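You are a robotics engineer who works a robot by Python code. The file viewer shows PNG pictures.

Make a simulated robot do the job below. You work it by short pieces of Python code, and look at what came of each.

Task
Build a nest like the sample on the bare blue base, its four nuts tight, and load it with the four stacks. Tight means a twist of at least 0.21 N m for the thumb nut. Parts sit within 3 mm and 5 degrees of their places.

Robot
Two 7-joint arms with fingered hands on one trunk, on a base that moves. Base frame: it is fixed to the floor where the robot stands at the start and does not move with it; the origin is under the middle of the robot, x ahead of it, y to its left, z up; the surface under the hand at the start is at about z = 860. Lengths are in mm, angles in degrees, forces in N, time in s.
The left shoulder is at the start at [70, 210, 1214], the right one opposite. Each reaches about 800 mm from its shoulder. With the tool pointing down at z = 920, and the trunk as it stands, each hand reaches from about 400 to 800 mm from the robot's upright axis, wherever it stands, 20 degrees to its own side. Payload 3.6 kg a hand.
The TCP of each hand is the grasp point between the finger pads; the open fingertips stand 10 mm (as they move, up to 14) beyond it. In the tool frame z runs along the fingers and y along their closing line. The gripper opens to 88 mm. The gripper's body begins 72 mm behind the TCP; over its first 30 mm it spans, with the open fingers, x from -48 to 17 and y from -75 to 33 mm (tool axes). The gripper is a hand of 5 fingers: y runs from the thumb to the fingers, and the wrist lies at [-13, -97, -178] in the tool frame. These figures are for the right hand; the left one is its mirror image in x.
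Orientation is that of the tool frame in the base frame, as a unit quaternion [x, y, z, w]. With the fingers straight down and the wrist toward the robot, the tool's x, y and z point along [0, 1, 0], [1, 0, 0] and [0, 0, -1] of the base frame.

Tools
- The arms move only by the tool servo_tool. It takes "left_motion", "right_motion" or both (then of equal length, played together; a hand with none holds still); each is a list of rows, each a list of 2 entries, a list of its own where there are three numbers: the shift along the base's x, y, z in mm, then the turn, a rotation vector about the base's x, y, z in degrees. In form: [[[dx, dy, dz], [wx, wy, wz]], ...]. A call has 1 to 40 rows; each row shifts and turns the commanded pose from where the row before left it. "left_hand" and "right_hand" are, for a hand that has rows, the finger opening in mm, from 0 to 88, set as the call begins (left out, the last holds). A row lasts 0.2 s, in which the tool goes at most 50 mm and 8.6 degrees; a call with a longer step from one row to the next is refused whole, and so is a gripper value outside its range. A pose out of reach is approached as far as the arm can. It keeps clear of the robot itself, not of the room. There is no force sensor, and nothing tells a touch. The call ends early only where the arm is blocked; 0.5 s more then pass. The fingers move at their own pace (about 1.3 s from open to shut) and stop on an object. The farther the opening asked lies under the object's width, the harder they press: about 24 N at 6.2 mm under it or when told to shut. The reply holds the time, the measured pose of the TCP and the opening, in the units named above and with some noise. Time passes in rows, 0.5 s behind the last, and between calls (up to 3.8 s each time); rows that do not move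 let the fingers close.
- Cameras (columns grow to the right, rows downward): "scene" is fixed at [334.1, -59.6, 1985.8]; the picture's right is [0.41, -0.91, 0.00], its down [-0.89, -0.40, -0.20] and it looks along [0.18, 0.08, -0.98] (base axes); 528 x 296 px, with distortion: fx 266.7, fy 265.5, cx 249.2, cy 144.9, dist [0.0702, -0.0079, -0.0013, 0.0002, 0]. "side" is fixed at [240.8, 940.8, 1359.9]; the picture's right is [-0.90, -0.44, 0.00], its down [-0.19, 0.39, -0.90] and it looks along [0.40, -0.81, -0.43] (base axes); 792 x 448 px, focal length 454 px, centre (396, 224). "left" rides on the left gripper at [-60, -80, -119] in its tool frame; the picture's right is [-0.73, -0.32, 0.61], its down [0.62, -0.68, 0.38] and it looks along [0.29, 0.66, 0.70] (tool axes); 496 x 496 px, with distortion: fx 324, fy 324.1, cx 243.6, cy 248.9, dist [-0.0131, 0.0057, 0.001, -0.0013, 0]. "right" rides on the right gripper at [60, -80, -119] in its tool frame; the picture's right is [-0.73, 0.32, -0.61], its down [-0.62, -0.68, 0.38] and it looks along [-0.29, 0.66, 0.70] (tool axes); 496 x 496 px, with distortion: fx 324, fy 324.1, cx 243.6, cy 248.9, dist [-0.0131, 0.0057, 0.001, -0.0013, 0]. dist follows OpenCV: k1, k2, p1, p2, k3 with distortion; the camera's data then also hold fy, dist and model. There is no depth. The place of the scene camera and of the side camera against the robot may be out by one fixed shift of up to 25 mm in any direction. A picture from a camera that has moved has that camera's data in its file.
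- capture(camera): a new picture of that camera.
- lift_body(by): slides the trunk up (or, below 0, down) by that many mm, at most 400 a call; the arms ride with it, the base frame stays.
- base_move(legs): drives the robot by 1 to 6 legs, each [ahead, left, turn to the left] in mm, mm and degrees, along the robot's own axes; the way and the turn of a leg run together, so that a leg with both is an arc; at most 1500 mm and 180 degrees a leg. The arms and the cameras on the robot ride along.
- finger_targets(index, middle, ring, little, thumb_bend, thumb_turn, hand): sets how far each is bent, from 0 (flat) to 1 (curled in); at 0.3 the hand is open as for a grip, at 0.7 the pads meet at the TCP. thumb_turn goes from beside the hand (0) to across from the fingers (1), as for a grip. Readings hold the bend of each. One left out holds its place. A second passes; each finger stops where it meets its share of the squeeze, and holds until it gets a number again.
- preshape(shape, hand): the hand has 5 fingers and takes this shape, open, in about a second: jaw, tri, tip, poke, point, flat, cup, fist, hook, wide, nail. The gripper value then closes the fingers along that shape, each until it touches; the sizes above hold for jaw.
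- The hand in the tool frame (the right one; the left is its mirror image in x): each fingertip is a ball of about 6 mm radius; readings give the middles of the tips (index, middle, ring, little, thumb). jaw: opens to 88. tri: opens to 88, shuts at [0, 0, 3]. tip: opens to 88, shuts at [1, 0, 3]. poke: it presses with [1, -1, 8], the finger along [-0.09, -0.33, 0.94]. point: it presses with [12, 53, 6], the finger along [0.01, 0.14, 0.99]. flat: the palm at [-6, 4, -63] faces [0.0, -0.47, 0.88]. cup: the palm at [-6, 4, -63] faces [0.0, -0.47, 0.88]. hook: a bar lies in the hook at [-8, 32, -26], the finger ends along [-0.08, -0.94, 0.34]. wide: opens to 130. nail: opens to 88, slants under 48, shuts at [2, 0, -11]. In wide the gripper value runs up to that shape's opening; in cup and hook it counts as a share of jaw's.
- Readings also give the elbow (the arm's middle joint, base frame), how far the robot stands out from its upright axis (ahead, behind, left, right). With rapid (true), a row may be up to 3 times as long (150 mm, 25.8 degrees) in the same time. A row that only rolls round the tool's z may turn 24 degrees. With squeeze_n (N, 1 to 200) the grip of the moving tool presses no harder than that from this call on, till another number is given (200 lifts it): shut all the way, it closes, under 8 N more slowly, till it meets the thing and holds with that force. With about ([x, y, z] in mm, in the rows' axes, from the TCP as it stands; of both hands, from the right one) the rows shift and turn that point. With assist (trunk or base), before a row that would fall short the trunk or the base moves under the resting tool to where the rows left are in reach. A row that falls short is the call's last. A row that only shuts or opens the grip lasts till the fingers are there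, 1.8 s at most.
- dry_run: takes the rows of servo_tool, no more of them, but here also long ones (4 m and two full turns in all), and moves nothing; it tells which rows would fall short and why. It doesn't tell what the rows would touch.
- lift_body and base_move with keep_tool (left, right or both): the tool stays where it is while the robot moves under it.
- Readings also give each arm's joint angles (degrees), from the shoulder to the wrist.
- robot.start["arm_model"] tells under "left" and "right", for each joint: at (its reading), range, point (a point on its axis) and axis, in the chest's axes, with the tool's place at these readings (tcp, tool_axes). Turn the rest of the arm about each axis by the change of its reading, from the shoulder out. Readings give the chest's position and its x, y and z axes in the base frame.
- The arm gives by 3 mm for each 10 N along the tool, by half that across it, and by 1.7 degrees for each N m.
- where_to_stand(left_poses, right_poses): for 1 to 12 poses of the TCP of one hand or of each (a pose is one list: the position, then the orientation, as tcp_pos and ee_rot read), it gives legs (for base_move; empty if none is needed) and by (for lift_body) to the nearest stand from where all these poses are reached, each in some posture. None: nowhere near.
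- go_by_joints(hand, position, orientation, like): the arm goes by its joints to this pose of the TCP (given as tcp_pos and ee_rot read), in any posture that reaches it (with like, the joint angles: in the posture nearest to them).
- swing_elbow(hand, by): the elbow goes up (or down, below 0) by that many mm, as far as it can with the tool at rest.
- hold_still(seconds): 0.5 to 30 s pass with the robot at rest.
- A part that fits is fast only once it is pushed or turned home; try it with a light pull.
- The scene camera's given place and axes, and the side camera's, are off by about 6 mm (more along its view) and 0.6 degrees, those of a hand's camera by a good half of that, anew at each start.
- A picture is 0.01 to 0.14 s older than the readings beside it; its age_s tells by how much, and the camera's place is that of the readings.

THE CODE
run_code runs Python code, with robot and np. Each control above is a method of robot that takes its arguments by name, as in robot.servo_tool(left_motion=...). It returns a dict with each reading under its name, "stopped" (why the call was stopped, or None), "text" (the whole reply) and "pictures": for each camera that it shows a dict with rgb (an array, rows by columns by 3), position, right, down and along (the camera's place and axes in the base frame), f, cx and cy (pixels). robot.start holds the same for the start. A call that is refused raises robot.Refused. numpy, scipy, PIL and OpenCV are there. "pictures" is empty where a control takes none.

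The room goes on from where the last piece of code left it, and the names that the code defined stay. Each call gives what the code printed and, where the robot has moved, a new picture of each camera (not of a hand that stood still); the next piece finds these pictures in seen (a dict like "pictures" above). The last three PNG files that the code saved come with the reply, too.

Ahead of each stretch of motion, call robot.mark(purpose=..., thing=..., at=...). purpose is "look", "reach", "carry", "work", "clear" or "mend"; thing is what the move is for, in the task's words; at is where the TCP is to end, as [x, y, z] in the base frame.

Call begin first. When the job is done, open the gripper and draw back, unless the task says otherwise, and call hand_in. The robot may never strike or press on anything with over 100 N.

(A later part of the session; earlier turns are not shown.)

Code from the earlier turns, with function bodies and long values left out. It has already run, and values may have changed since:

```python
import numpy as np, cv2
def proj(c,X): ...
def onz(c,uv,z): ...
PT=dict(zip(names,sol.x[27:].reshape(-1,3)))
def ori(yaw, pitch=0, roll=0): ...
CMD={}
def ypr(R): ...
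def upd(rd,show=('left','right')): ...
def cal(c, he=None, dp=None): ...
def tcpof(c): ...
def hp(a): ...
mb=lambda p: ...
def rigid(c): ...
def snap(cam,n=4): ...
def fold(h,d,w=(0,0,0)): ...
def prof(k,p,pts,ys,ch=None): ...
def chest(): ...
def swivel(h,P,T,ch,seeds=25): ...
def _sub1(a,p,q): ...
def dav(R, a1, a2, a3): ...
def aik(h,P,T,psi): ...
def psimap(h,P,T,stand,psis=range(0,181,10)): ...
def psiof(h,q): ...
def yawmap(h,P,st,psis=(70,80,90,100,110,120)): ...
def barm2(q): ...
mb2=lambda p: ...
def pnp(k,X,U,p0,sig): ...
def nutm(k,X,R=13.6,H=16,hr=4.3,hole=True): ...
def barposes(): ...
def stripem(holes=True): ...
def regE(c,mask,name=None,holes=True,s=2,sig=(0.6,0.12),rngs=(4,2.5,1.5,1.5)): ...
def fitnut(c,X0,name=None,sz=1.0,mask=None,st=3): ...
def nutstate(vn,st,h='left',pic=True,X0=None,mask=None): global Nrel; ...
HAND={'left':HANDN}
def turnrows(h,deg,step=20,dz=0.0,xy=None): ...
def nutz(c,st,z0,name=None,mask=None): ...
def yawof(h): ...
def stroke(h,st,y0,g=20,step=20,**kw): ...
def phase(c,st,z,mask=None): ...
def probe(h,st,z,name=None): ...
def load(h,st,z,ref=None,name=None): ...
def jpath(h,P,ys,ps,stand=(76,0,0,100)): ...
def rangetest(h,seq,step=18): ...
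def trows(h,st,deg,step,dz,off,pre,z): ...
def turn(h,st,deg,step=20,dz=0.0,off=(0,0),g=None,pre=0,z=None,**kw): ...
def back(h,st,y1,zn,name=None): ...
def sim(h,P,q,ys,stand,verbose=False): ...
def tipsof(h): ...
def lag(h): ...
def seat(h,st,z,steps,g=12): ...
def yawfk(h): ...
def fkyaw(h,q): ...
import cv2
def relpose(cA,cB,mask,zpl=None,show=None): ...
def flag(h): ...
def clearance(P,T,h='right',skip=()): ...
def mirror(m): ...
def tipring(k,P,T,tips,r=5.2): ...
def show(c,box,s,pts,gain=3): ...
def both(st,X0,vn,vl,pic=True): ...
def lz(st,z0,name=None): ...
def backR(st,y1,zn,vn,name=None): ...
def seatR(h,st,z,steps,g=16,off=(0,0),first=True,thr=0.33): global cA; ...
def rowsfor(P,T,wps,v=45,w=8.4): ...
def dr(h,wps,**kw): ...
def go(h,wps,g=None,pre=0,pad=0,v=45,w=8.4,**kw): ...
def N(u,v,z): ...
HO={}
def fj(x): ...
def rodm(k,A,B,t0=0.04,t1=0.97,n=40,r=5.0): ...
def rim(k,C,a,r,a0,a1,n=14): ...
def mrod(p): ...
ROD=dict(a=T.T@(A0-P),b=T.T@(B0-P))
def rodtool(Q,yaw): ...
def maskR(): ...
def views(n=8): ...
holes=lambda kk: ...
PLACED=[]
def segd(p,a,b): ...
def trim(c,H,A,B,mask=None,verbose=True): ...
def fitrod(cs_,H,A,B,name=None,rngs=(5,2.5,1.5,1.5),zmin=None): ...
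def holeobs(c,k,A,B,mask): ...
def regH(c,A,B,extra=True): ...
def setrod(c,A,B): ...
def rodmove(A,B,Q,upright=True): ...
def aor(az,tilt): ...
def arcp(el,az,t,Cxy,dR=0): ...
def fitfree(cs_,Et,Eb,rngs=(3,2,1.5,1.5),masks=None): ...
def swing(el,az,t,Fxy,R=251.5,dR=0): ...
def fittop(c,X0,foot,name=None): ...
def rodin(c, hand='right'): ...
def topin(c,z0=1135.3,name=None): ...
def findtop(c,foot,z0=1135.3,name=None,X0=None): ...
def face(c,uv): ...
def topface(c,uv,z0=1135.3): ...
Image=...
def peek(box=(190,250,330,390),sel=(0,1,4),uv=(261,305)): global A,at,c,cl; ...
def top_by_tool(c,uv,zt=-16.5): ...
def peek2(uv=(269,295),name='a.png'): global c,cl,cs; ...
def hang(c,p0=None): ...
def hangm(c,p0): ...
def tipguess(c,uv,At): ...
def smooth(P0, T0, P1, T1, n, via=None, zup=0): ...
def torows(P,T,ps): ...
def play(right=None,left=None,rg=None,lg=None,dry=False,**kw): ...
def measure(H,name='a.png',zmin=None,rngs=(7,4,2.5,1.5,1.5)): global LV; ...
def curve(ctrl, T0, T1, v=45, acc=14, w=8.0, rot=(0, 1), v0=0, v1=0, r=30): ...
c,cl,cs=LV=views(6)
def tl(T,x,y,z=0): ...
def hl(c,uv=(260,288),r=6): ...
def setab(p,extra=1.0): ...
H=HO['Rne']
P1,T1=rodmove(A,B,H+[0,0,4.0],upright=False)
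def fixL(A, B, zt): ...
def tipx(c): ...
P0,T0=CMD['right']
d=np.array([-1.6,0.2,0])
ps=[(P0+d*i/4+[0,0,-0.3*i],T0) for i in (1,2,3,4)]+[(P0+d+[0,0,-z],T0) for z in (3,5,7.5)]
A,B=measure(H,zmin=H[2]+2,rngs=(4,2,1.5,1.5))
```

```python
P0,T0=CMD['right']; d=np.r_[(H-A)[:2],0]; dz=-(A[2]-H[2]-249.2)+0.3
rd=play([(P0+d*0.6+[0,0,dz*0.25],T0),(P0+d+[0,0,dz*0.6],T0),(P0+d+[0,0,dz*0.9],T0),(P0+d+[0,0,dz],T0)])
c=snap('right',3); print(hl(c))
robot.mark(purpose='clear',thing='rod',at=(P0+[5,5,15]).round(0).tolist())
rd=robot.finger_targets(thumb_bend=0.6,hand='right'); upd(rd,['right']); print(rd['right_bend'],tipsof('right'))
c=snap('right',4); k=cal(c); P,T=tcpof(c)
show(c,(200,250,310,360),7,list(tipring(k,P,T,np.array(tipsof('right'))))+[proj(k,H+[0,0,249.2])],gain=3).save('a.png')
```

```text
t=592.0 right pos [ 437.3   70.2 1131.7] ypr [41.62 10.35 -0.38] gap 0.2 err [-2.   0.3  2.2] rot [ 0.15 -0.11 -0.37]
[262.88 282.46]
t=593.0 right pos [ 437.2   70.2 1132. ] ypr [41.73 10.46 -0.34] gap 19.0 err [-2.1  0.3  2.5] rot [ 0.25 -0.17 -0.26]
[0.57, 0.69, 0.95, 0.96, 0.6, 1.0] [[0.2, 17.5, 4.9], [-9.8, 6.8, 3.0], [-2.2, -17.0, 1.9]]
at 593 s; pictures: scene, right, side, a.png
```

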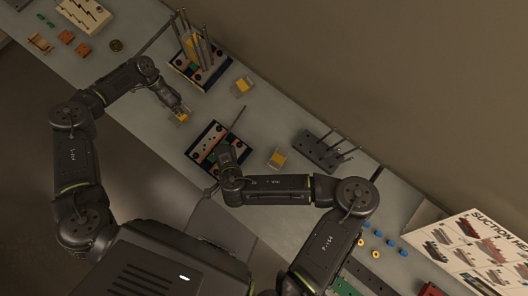

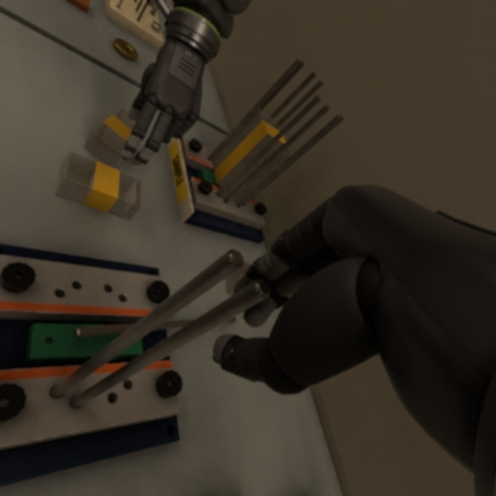

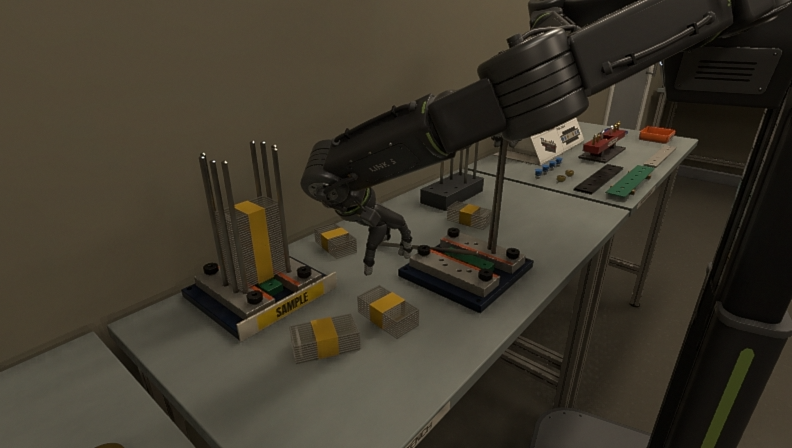

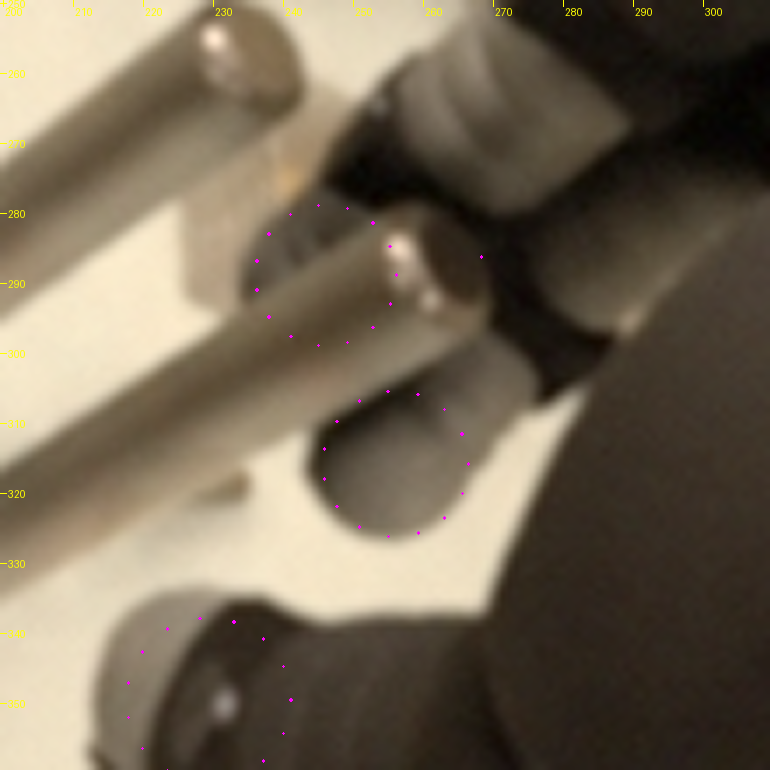

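```python
PLACED.append('Rne')
P0,T0=CMD['right']; print(np.abs(ori(*ypr(T0))-T0).max())
dy=tl(ori(42),-0.5,2.0)
rd=play([(P0+dy+[0,0,5],T0),(P0+dy+[0,0,20],T0),(P0+dy+[0,0,34],T0)])
c=snap('right',6); regE(c,HAND['right'],sig=(1.5,0.2),rngs=(3,2,1.5,1.5)); k=cal(c)
pts=[proj(k,HO[n]+[0,0,249.2]) for n in PLACED]; u=np.mean(pts,0).astype(int)
show(c,(u[0]-50,u[1]-50,u[0]+50,u[1]+50),7,pts,gain=3).save('a.png'); cKeep=c
robot.mark(purpose='reach',thing='rod',at=[678,-236,1118.5])
P0,T0=CMD['right']; TG=ori(45,10,0)
P1=np.r_[PT['fF1'][:2]+[3.0,-3.0],1153.]
rd=play(curve([P0,P0+[20,-30,6],P1+[-30,40,12],P1],T0,TG,v=48,acc=20),rg=8)
print(rd['right_shape'],rd['right_bend'],tipsof('right'))
```

```text
2.220446049250313e-16
t=594.1 right pos [ 439.5   72.2 1165.6] ypr [41.73 10.46 -0.34] gap 18.7 err [-1.6  1.4  2.1] rot [ 0.25 -0.17 -0.26]
  regE dp [-0.42 -2.57  0.4   0.06  0.08 -0.06] n 244 med 0.41
t=597.6 right pos [ 678.6 -235.7 1153.5] ypr [44.78 10.12 -0.13] gap 6.3 err [-2.3  2.9  0.5] rot [-0.01 -0.18 -0.22]
tip [0.66, 0.93, 0.95, 0.96, 0.67, 1.0] [[1.0, 10.2, 3.0], [-7.2, -2.8, -39.7], [-0.4, -9.5, 3.1]]
at 598 s; pictures: scene, right, side, a.png
```

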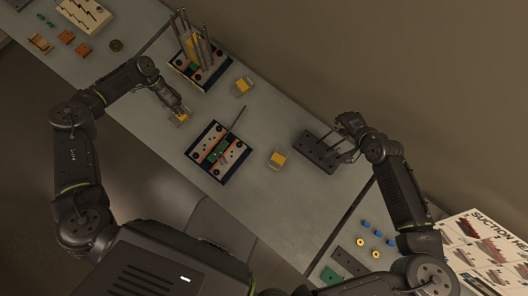

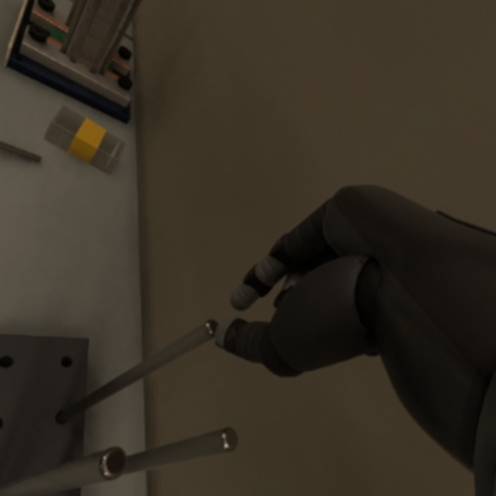

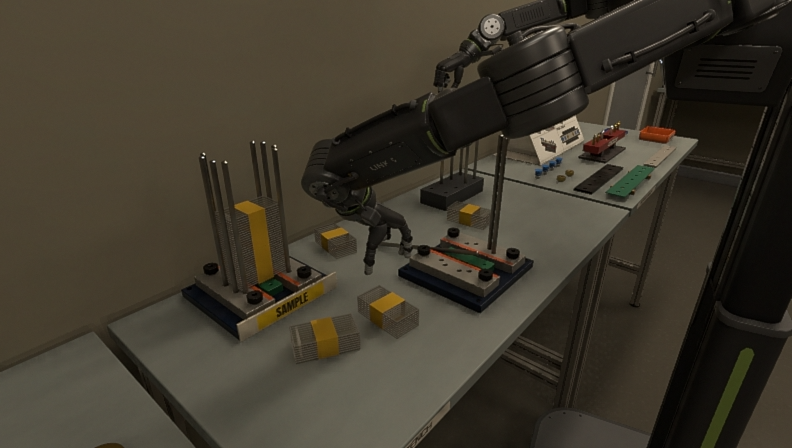

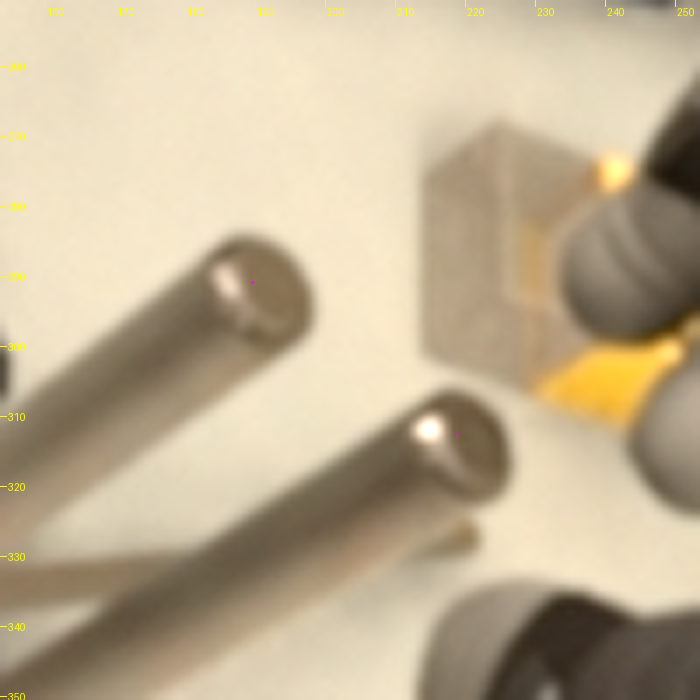

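```python
LEAN={}
def setV():
    rd=robot.finger_targets(middle=0.685,thumb_bend=0.58,hand='right'); upd(rd,[])
    if np.array(rd['right_fingertips'])[1,2]<0.5: rd=robot.finger_targets(middle=0.685,hand='right'); upd(rd,[])
    print('  V',rd['right_bend'],tipsof('right'))
def findtop(c,xy,z0=1135.3):
    k=cal(c); u0=proj(k,np.r_[xy[:2],z0]); g=cv2.GaussianBlur(np.asarray(c['rgb'],np.float32).sum(2),(0,0),2.0)
    r=7; w=g[int(u0[1])-r:int(u0[1])+r+1,int(u0[0])-r:int(u0[0])+r+1]; j,i=np.unravel_index(np.argmin(w),w.shape)
    return topface(c,(int(u0[0])-r+i,int(u0[1])-r+j),z0)
import cv2
def gripview(c,name='a.png',extra=()):
    k=cal(c); P,T=tcpof(c)
    W_=Image.new('RGB',(1400,770)); W_.paste(show(c,(20,280,220,496),3,list(extra),gain=3),(0,0)); W_.paste(show(c,(200,250,310,360),7,list(tipring(k,P,T,np.array(tipsof('right'))))+list(extra),gain=3),(620,0)); W_.save(name)
def descend(c,A):
    P,T=tcpof(c); P0,T0=CMD['right']; fy=T0[:,1]*[1,1,0]; fy/=np.linalg.norm(fy)
    d=(A-T@np.array([-2.3,1.0,-16.0]))-P; dxy=d*[1,1,0]; dz=d*[0,0,1]
    return play([(P0+dxy+dz*0.2,T0),(P0+dxy+dz*0.6,T0),(P0+dxy+dz*0.92,T0),(P0+dxy+dz-fy*4,T0),(P0+dxy+dz-fy*7,T0)]),fy
setV()
c=snap('right',6); A,at=findtop(c,PT['fF1']); gripview(c,'b.png',[proj(cal(c),A)])
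assert np.linalg.norm(A[:2]-PT['fF1'][:2])<4
A_rest=A.copy()
rd,fy=descend(c,A)
c=snap('right',6); print(hl(c,(260,297))); gripview(c)
```

```text
V [0.65, 0.73, 0.95, 0.96, 0.6, 1.0] [[1.0, 10.2, 3.0], [-9.3, 2.9, -2.0], [-0.9, -20.8, 3.4]]
  face [214.87 327.96] top [ 678.15 -236.09 1135.3 ] in tool [ 1.12 -3.64 18.5 ] hand-cmd [-1.69  2.01  1.16]
t=601.7 right pos [ 673.  -238.  1119.5] ypr [44.78 10.12 -0.13] gap 15.9 err [-1.6  2.2  1.3] rot [-0.01 -0.18 -0.22]
[256.49 300.51]
at 602 s; pictures: scene, right, side, b.png, a.png
```

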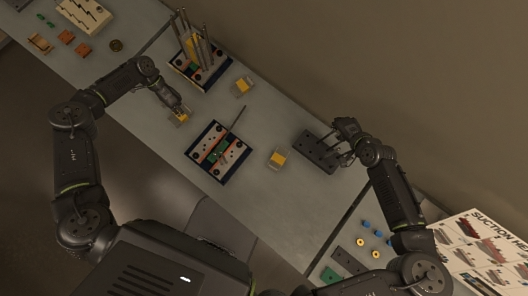

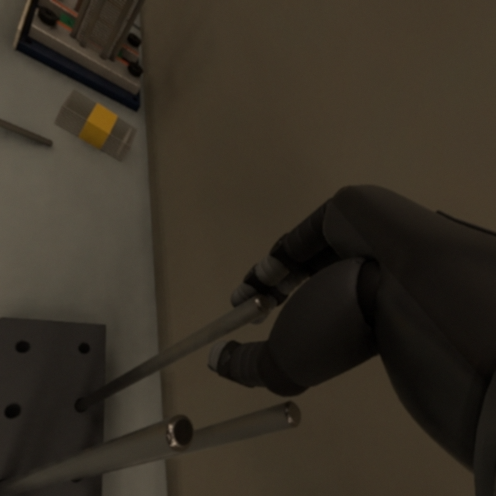

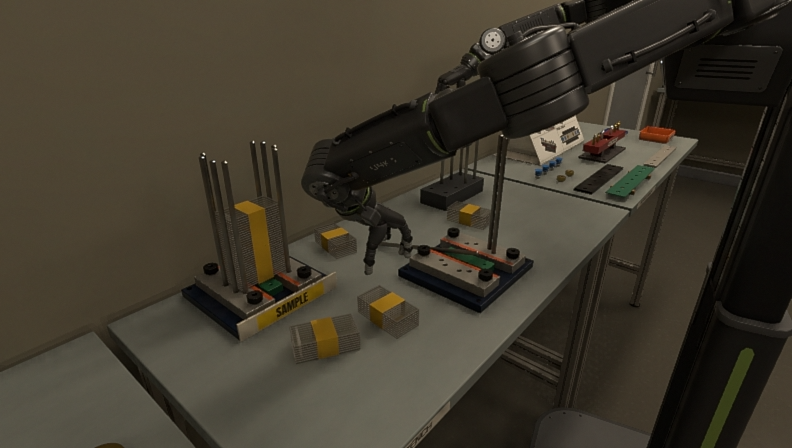

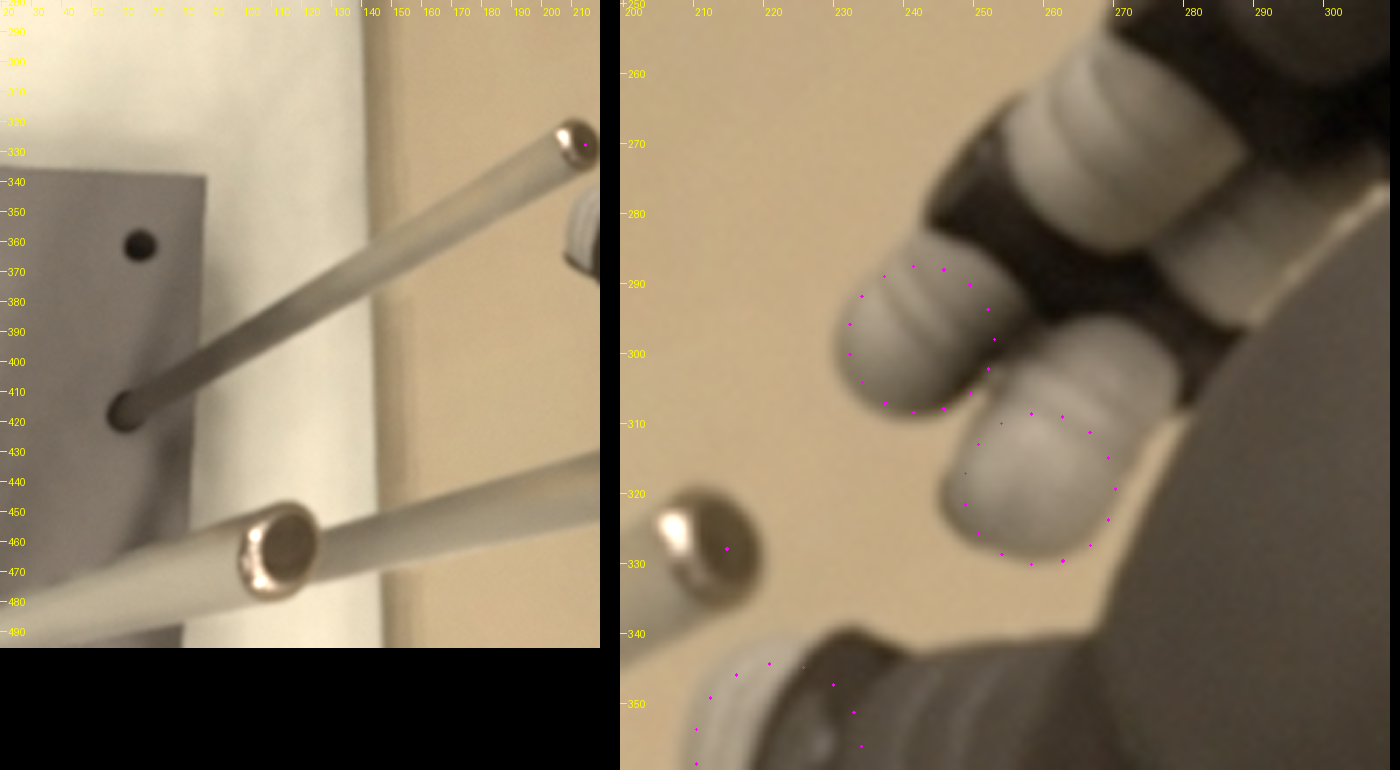

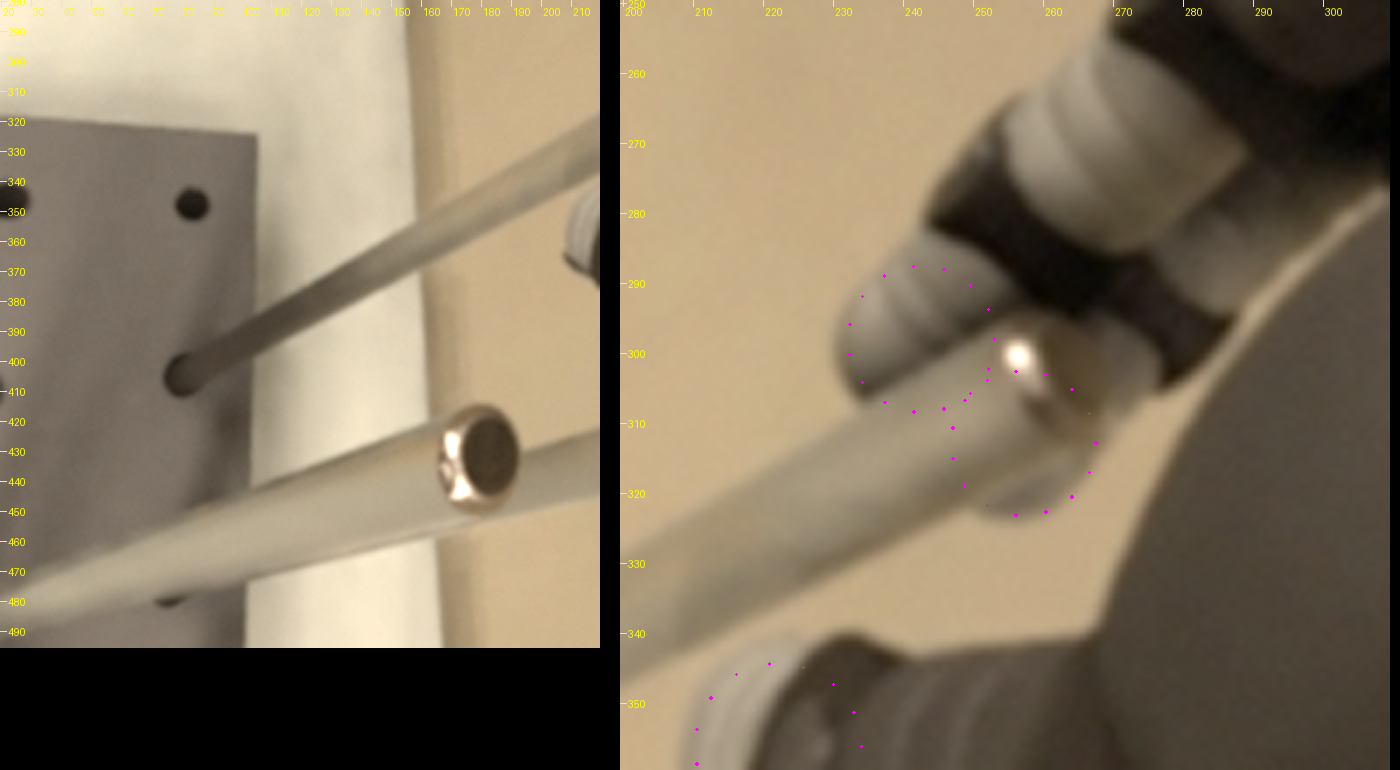

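```python
rd=robot.hold_still(seconds=0.5); upd(rd,['right']); print(tipsof('right'))
c=snap('right',6); print(hl(c,(260,297))); gripview(c)
k=cal(c); P,T=tcpof(c)
def toptool(c,z=-16.0):
    k=cal(c); P,T=tcpof(c); u=hl(c,(260,292),12)+[6.5,2.3]
    d=onz(k,u,P[2]+10)-k['position']; o=T.T@(k['position']-P); d=T.T@d; return (o+d*(z-o[2])/d[2]).round(2)
print(toptool(c),(T.T@(A_rest-P)).round(2))
```

```text
t=602.2 right pos [ 672.6 -238.3 1119.5] ypr [44.78 10.12 -0.13] gap 15.9 err [-2.   1.9  1.3] rot [-0.01 -0.18 -0.22]
[[1.0, 10.2, 3.0], [-9.7, 8.5, 2.8], [-0.9, -20.8, 3.4]]
[256.48 300.5 ]
[  0.49   1.25 -16.  ] [ -2.38   7.82 -12.99]
at 602 s; pictures: scene, side, a.png
```

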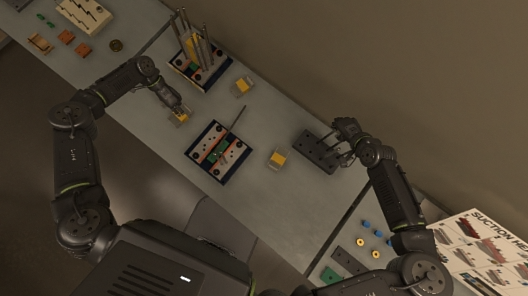

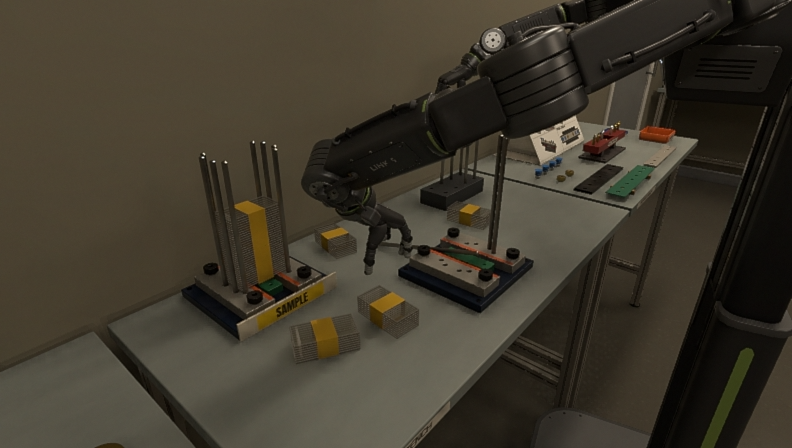

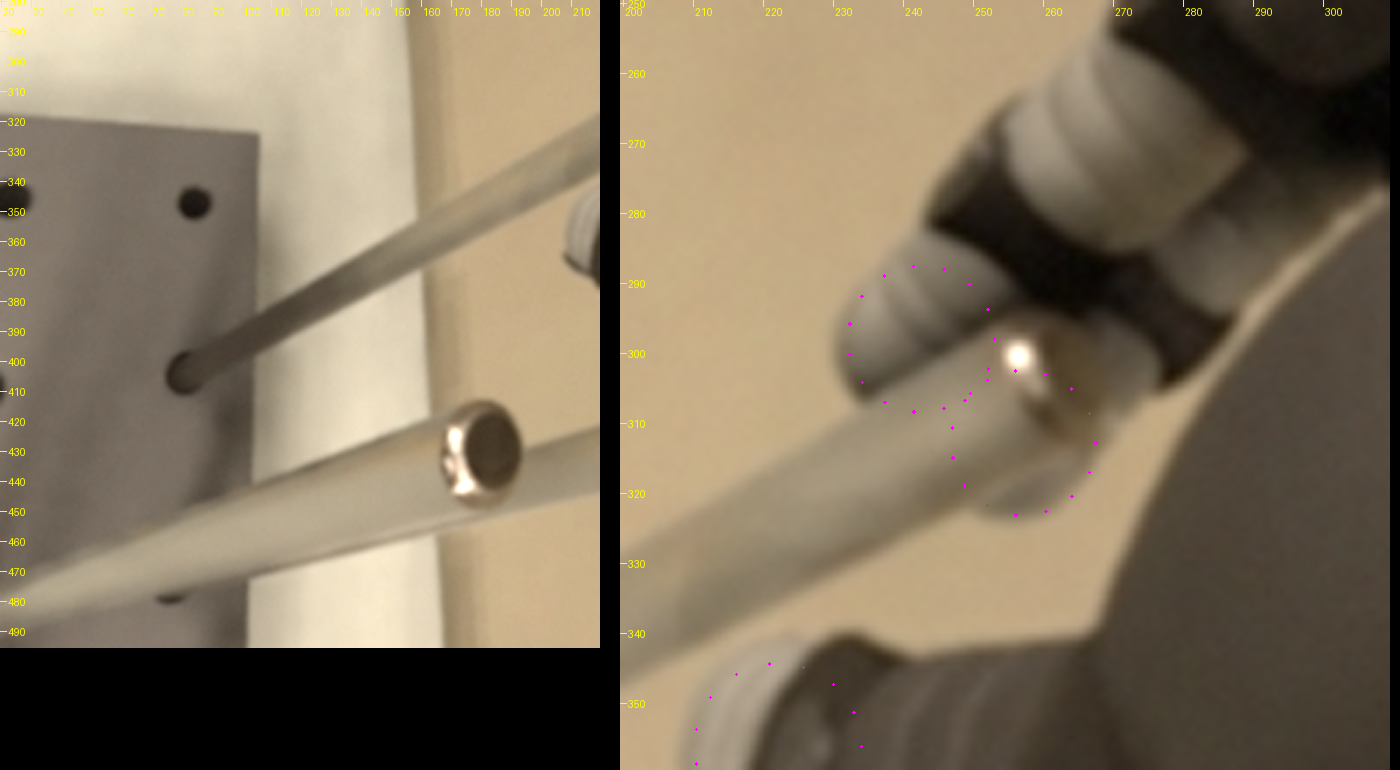

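```python
P0,T0=CMD['right']
rd=play([(P0+[0,0,-2.7],T0)])
rd=robot.finger_targets(thumb_bend=0.75,hand='right'); upd(rd,['right']); print(tipsof('right'))
c=snap('right',4); k=cal(c); P,T=tcpof(c); rest=T.T@(A_rest-P); at=toptool(c,rest[2]); print(hl(c),at,rest.round(2))
gripview(c,'b.png')
if -2<at[0]<1.8 and at[1]>8:
    robot.mark(purpose='carry',thing='rod',at=[470,62,1130])
    P0,T0=CMD['right']; d=T@(rest-at)*[1,1,0]
    rd=play([(P0+d+[0,0,1],T0),(P0+d+[0,0,9],T0),(P0+d+[0,0,22],T0),(P0+d+[0,0,32],T0)]); print(tipsof('right'))
    c=snap('right',4); print(hl(c),toptool(c,rest[2])); gripview(c)
```

```text
t=602.9 right pos [ 673.1 -237.9 1116.6] ypr [44.78 10.12 -0.13] gap 15.9 err [-1.5  2.3  1.1] rot [-0.01 -0.18 -0.22]
t=604.2 right pos [ 673.  -237.8 1116.3] ypr [44.78 10.12 -0.13] gap 1.3 err [-1.6  2.4  0.8] rot [-0.01 -0.18 -0.22]
[[0.1, 17.6, 5.5], [-8.7, 5.7, 1.4], [3.8, 1.5, 1.1]]
[264.43 282.23] [  0.39  11.52 -17.01] [ -2.13   7.83 -17.01]
t=605.4 right pos [ 671.4 -242.2 1148.8] ypr [44.78 10.12 -0.13] gap 1.3 err [-2.4  2.3  1.3] rot [-0.01 -0.18 -0.22]
[[0.1, 17.6, 5.5], [-8.7, 5.7, 1.4], [3.8, 1.5, 1.1]]
[264.04 283.06] [  0.45  10.97 -17.01]
at 605 s; pictures: scene, right, side, b.png, a.png
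```

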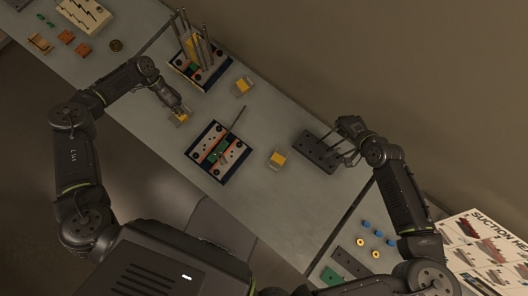

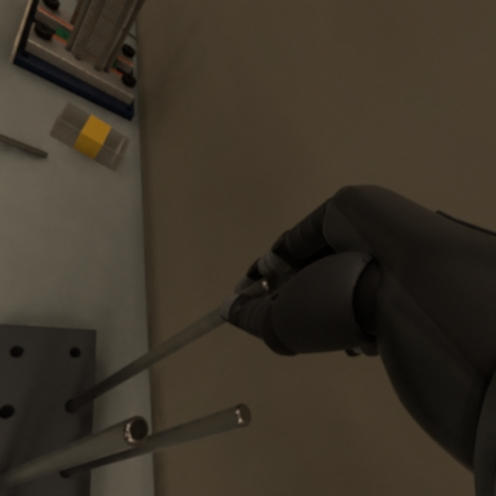

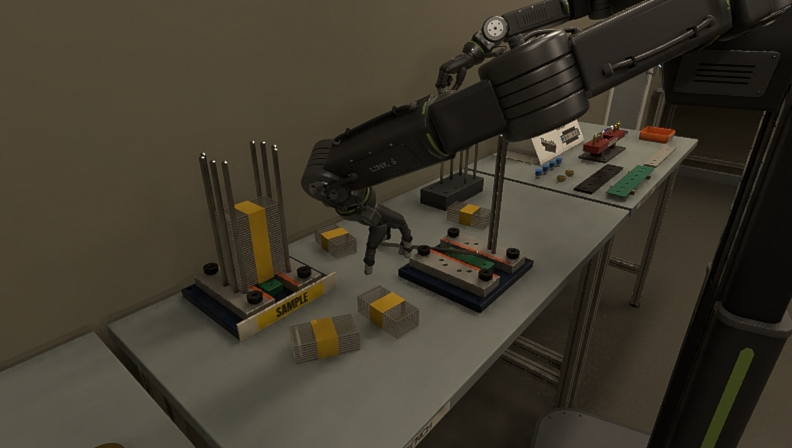

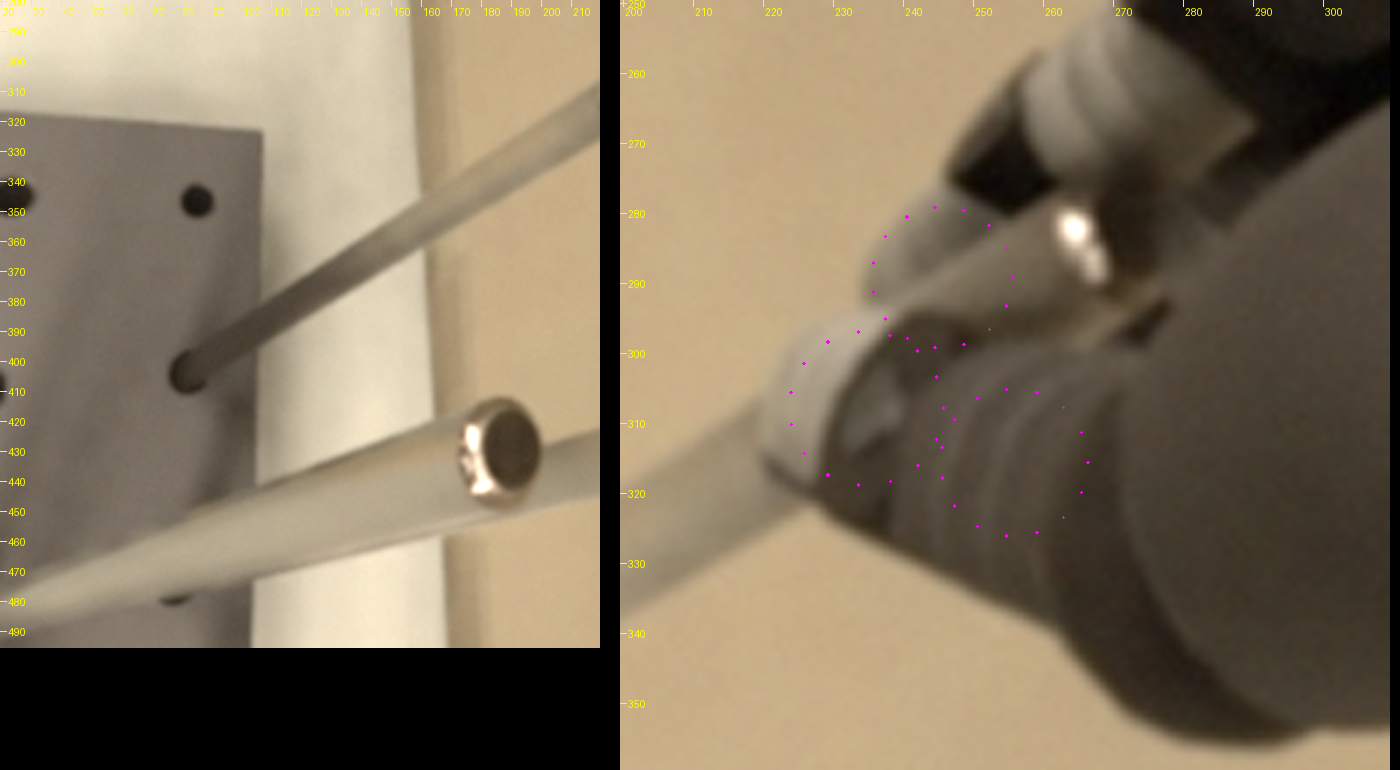

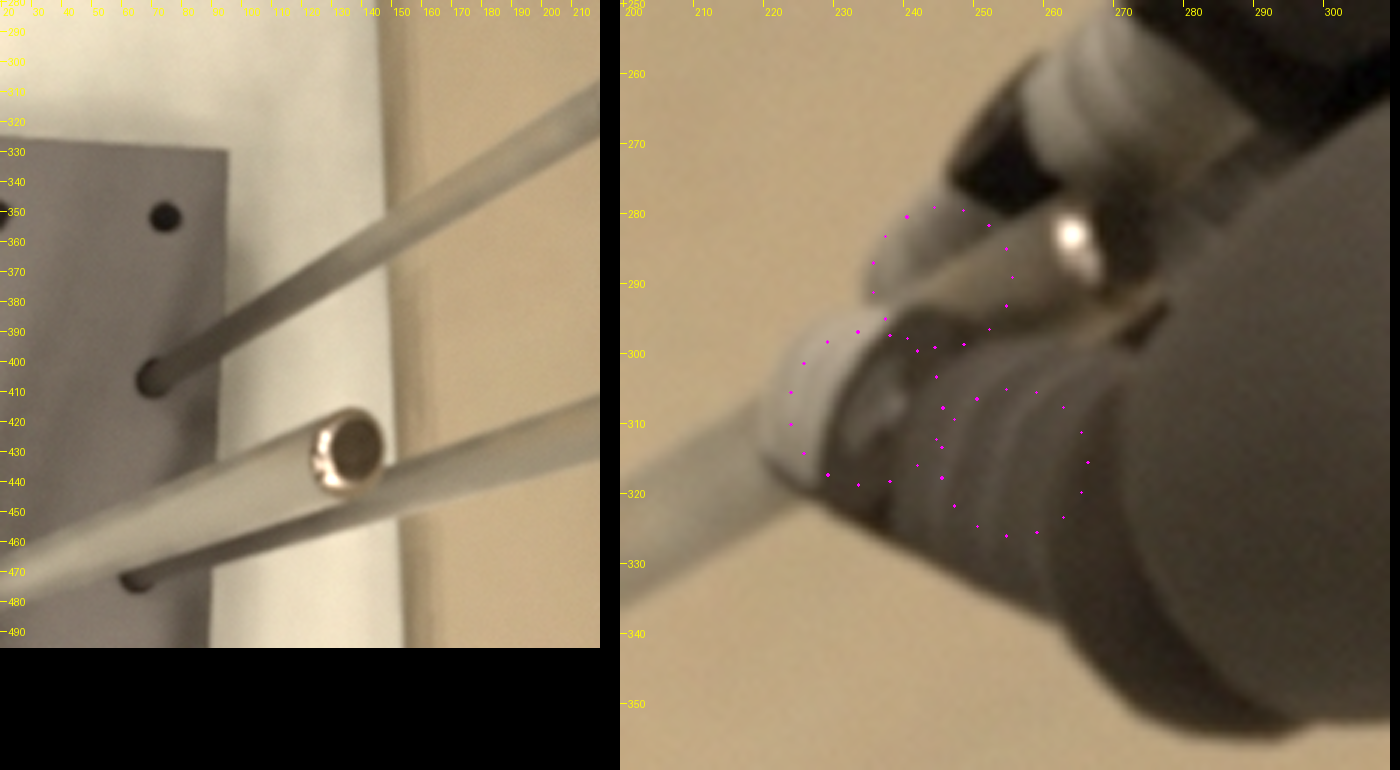

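```python
def ab_from_hole(c,foot,zt):
    P,T=tcpof(c); a=toptool(c,zt); f=T.T@(np.r_[foot[:2],904.7]-P); d=(f-a)/np.linalg.norm(f-a); ROD.update(a=a,b=a+d*269.5); print(ROD)
ab_from_hole(c,A_rest,rest[2])
H=HO['Rfe']
P1,T1=rodtool(H+[4,-7,10],45); print(P1,ypr(T1))
P0,T0=CMD['right']
R_=curve([P0,P0+[0,0,30],P1+[35,-60,14],P1],T0,T1,v=32,acc=5.5,rot=(0.1,0.7),r=[12,55])
print(len(R_),[(Q+R@ROD['b']).round(0).tolist() for Q,R in R_])
robot.mark(purpose='carry',thing='rod',at=P1.round(0).tolist())
rd=play(R_); print(tipsof('right'))
c=snap('right',4); print(hl(c)); P,T=tcpof(c); gripview(c,'b.png',[proj(cal(c),P+T@ROD['b'])])
A,B=measure(H)
```

```text
{'a': array([  0.45,  10.97, -17.01]), 'b': array([ -0.41, -34.37, 248.65])}
[ 476.86   56.51 1158.69] [45.02  9.69  0.18]
18 [[681.0, -238.0, 900.0], [681.0, -238.0, 909.0], [679.0, -236.0, 923.0], [669.0, -221.0, 926.0], [655.0, -200.0, 926.0], [638.0, -175.0, 925.0], [621.0, -150.0, 925.0], [603.0, -125.0, 924.0], [586.0, -99.0, 924.0], [569.0, -74.0, 923.0], [551.0, -48.0, 923.0], [534.0, -23.0, 922.0], [518.0, 2.0, 919.0], [505.0, 23.0, 916.0], [496.0, 40.0, 913.0], [488.0, 52.0, 910.0], [484.0, 59.0, 909.0], [482.0, 62.0, 908.0]]
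t=610.1 right pos [ 476.5   58.4 1160.6] ypr [44.72  9.69  0.31] gap 1.2 err [-0.4  1.9  1.9] rot [ 0.09  0.09 -0.3 ]
[[0.1, 17.6, 5.5], [-9.3, 5.4, 1.9], [3.8, 1.5, 1.1]]
[262.21 281.83]
  regE dp [-0.81 -1.47  1.87 -0.01  0.04 -0.15] n 202 med 0.5 |  regE dp [-1.03 -3.12 -2.05 -0.15 -0.04 -0.01] n 227 med 0.29 |
   regH [-0.46 -2.25  1.61  0.08  0.13 -0.07] 5 rms [0.47 1.56]
   trim right [0.06 0.08] 4 [0.29 1.85]
   trim left [ 0.08 -0.1 ] 5 [0.18 0.21]
   trim side [0.22 0.02] 6 [0.13 0.23]
  ROD tip-hole [ 5.79 -7.45 10.81] top-hole [  3.72  -9.22 277.46] tilt [-0.45 -0.38] L 266.7 [('right', 115, 0.76), ('left', 130, 0.41), ('side', 118, 0.42)]
   in tool [ -1.5  10.5 -11.9] [ -3.9 -31.4 251.4] [[0.1, 17.6, 5.5], [-9.3, 5.4, 1.9], [3.8, 1.5, 1.1]]
at 610 s; pictures: scene, right, side, b.png, a.png
```

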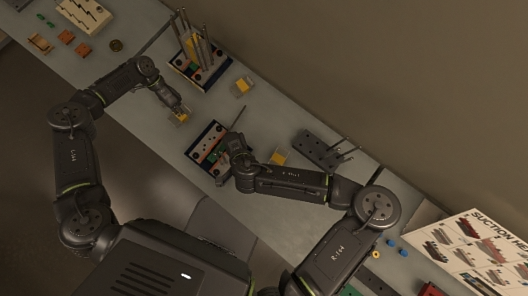

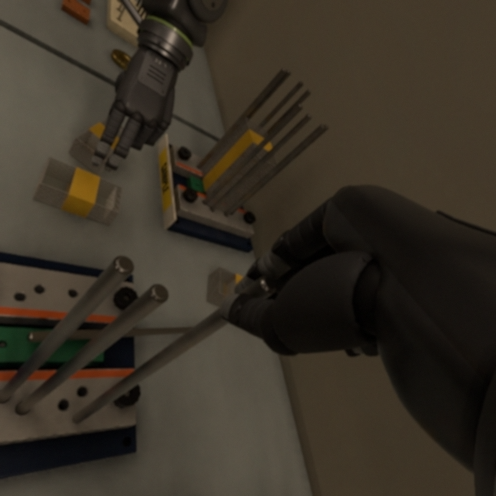

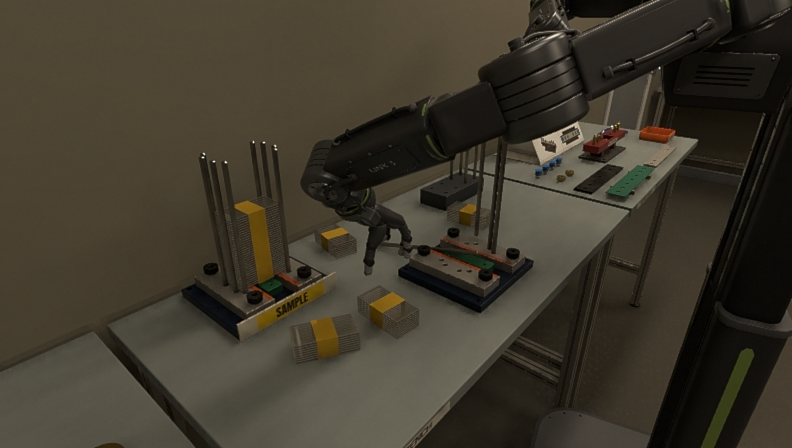

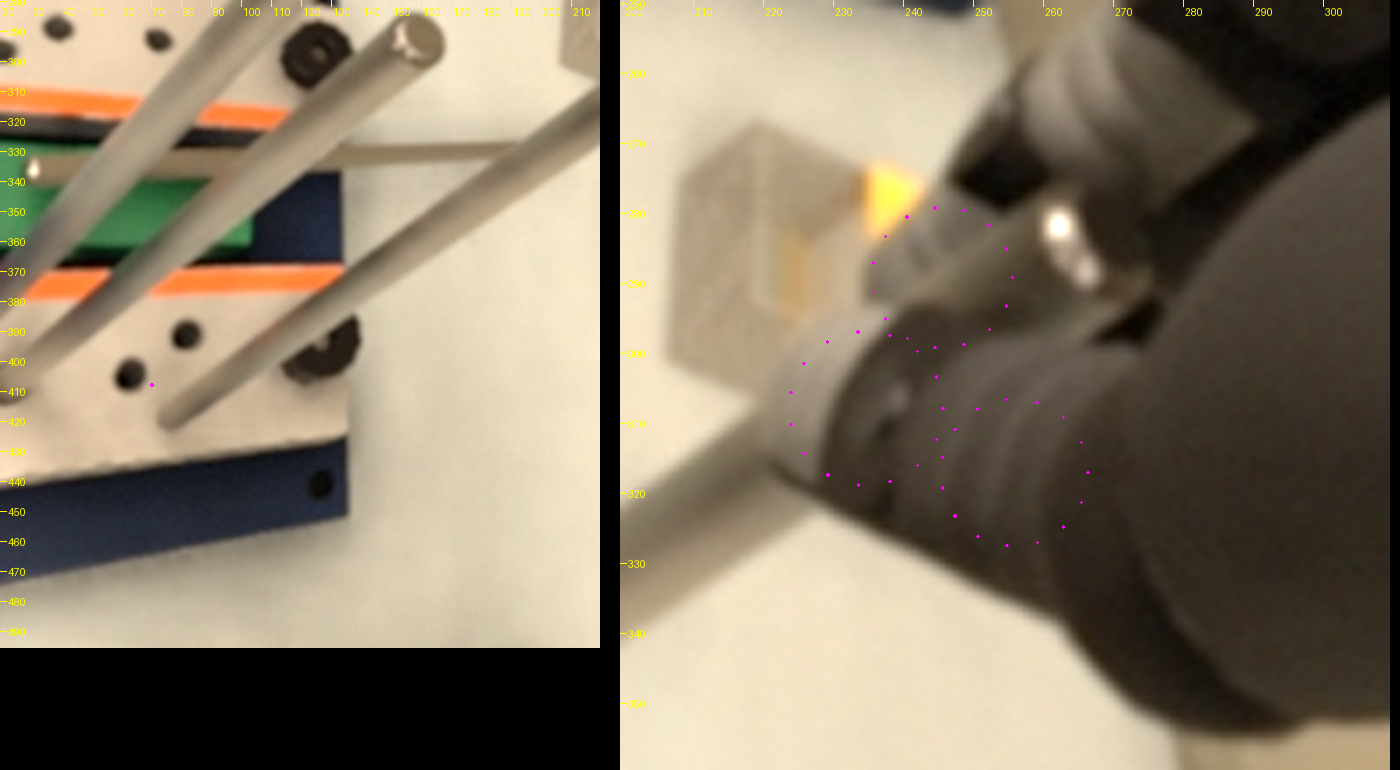

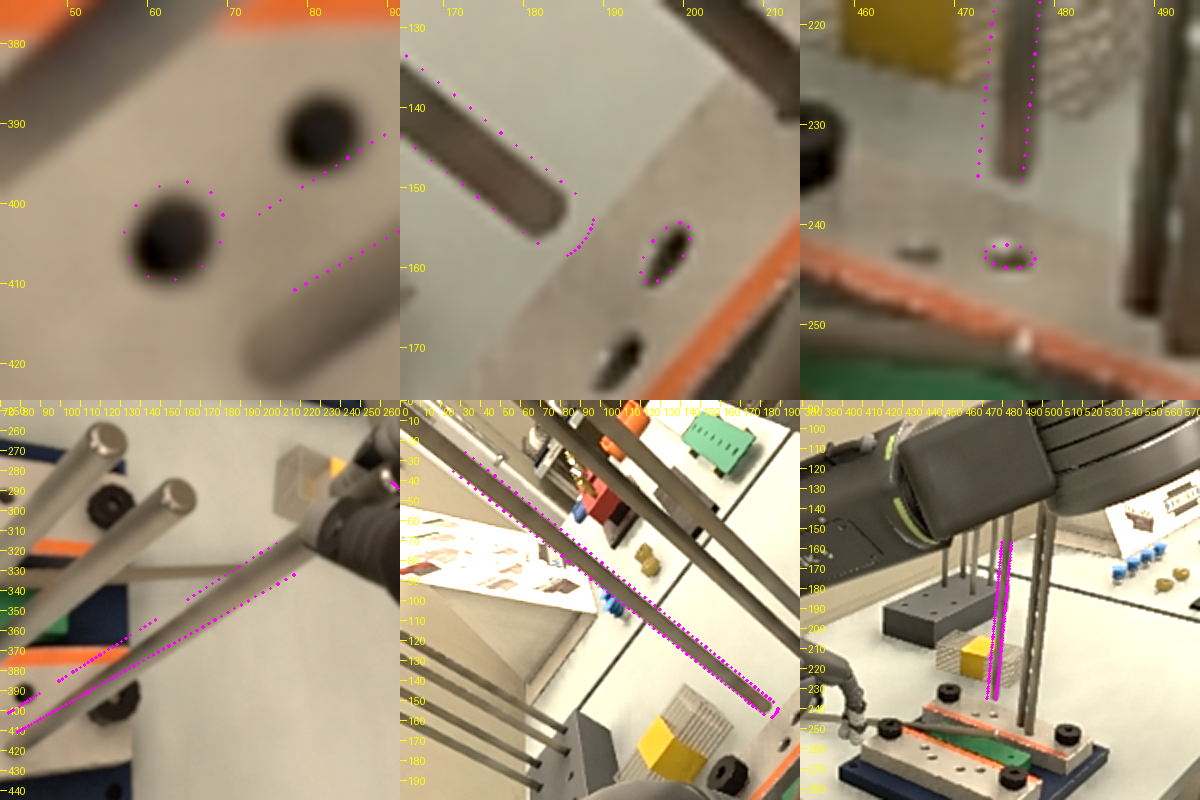

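```python
from scipy.ndimage import map_coordinates
def gradimg(c):
    im=np.asarray(c['rgb'],np.float32); im=np.log(im+8); im=cv2.GaussianBlur(im,(0,0),1.0)
    return cv2.Sobel(im,cv2.CV_32F,1,0,ksize=3)/8,cv2.Sobel(im,cv2.CV_32F,0,1,ksize=3)/8
def linescore(k,G,A,B,t0,t1,n=30,r=4.85,bad=None):
    a=(B-A)/np.linalg.norm(B-A); X=A+(B-A)*np.linspace(t0,t1,n)[:,None]; v=X-k['position']; s=np.cross(a,v); s/=np.linalg.norm(s,axis=1)[:,None]
    u1,u2=proj(k,X+s*r),proj(k,X-s*r); nr=u1-u2; nr/=np.linalg.norm(nr,axis=1)[:,None]; tot=0; h_,w_=k['rgb'].shape[:2]
    for u in (u1,u2):
        ok=(u[:,0]>2)&(u[:,1]>2)&(u[:,0]<w_-3)&(u[:,1]<h_-3); q=np.clip(u.round().astype(int),0,[w_-1,h_-1])
        if bad is not None: ok&=~bad[q[:,1],q[:,0]]
        g=np.sqrt(sum((map_coordinates(G[0][...,ch],[u[:,1],u[:,0]],order=1)*nr[:,0]+map_coordinates(G[1][...,ch],[u[:,1],u[:,0]],order=1)*nr[:,1])**2 for ch in range(3)))
        tot+=np.where(ok,np.minimum(g,0.15),0.03).mean()
    return tot
def rodmask(k,cam):
    m=np.zeros(k['rgb'].shape[:2],np.uint8)
    for n in PLACED:
        X=HO[n]+np.array([0,0,1.])*np.linspace(0,249,40)[:,None]; u=proj(k,X); s=k['f']/np.maximum(40,(X-k['position'])@k['along'])
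        for p,q in zip(u,s):
            if np.abs(p).max()<2000: cv2.circle(m,(int(round(p[0])),int(round(p[1]))),int(5*q+2.5),1,-1)
    m=m>0
    return m|HAND[cam] if cam in HAND else m
def findrod(c,cl,rng=20):
    P,T=tcpof(c); k,kl=cal(c),cal(cl); G,Gl=gradimg(c),gradimg(cl); mk,ml=rodmask(k,'right'),rodmask(kl,'left')
    a=toptool(c,ROD['a'][2]); best=(-1,None); A=P+T@a; b0=ROD['b'][:2]
    for step,R_ in ((2.0,rng),(0.5,2)):
        for dx in np.arange(-R_,R_+.01,step):
            for dy in np.arange(-R_,R_+.01,step):
                d=np.r_[b0+[dx,dy]-a[:2],0]; d[2]=np.sqrt(269.5**2-d@d); B=A+T@d
                sc=linescore(k,G,A,B,0.25,0.97,bad=mk)+linescore(kl,Gl,A,B,0.55,0.98,bad=ml)
                if sc>best[0]: best=(sc,a+d)
        b0=best[1][:2]
    ROD.update(a=a,b=best[1]); print('   search',a,best[1].round(1),round(best[0],3))
def measure(H,name='a.png',zmin=None,rngs=(3,2,1.5,1.5),search=0,new=True):
    global LV
    if new: LV=views(6)
    c,cl,cs=LV
    if search: findrod(c,cl,search)
    P,T=tcpof(c); A,B=P+T@ROD['a'],P+T@ROD['b']
    if zmin: B=np.r_[H[:2],B[2]]
    regH(c,A,B); P,T=tcpof(c); A,B=P+T@ROD['a'],P+T@ROD['b']
    if zmin: B=np.r_[H[:2],B[2]]
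    A,B=fitrod([c,cl,cs],H,A,B,name,rngs=rngs,zmin=zmin); setrod(c,A,B); return A,B
ROD.update(a=np.array([0.45,10.97,-16.5]),b=np.array([-0.41,-34.37,249.]))
import time; t_=time.time()
A,B=measure(H,search=20); print(time.time()-t_)
```

```text
regE dp [-0.86 -1.4   1.88 -0.03  0.01 -0.15] n 203 med 0.51 |  regE dp [-1.03 -3.   -1.99 -0.16 -0.05 -0.01] n 225 med 0.29 |
   search [  1.28  11.28 -16.5 ] [-11.4 -36.4 248.5] 0.57
   regH [ 0.41 -0.87 -0.73  0.03  0.09 -0.01] 7 rms [0.46 1.39]
   trim right [0.02 0.09] 6 [0.36 1.67]
   trim left [ 0.08 -0.1 ] 5 [0.17 0.21]
   trim side [0.24 0.02] 6 [0.14 0.21]
  ROD tip-hole [  5.6  -17.26  11.24] top-hole [  3.98  -4.99 279.59] tilt [-0.34  2.62] L 268.6 [('right', 125, 0.41), ('left', 130, 0.29), ('side', 118, 0.24)]
   in tool [  1.   12.8 -16.1] [-10.8 -39.4 247.2] [[0.1, 17.6, 5.5], [-9.3, 5.4, 1.9], [3.8, 1.5, 1.1]]
5.28311824798584
at 610 s; pictures: a.png
```

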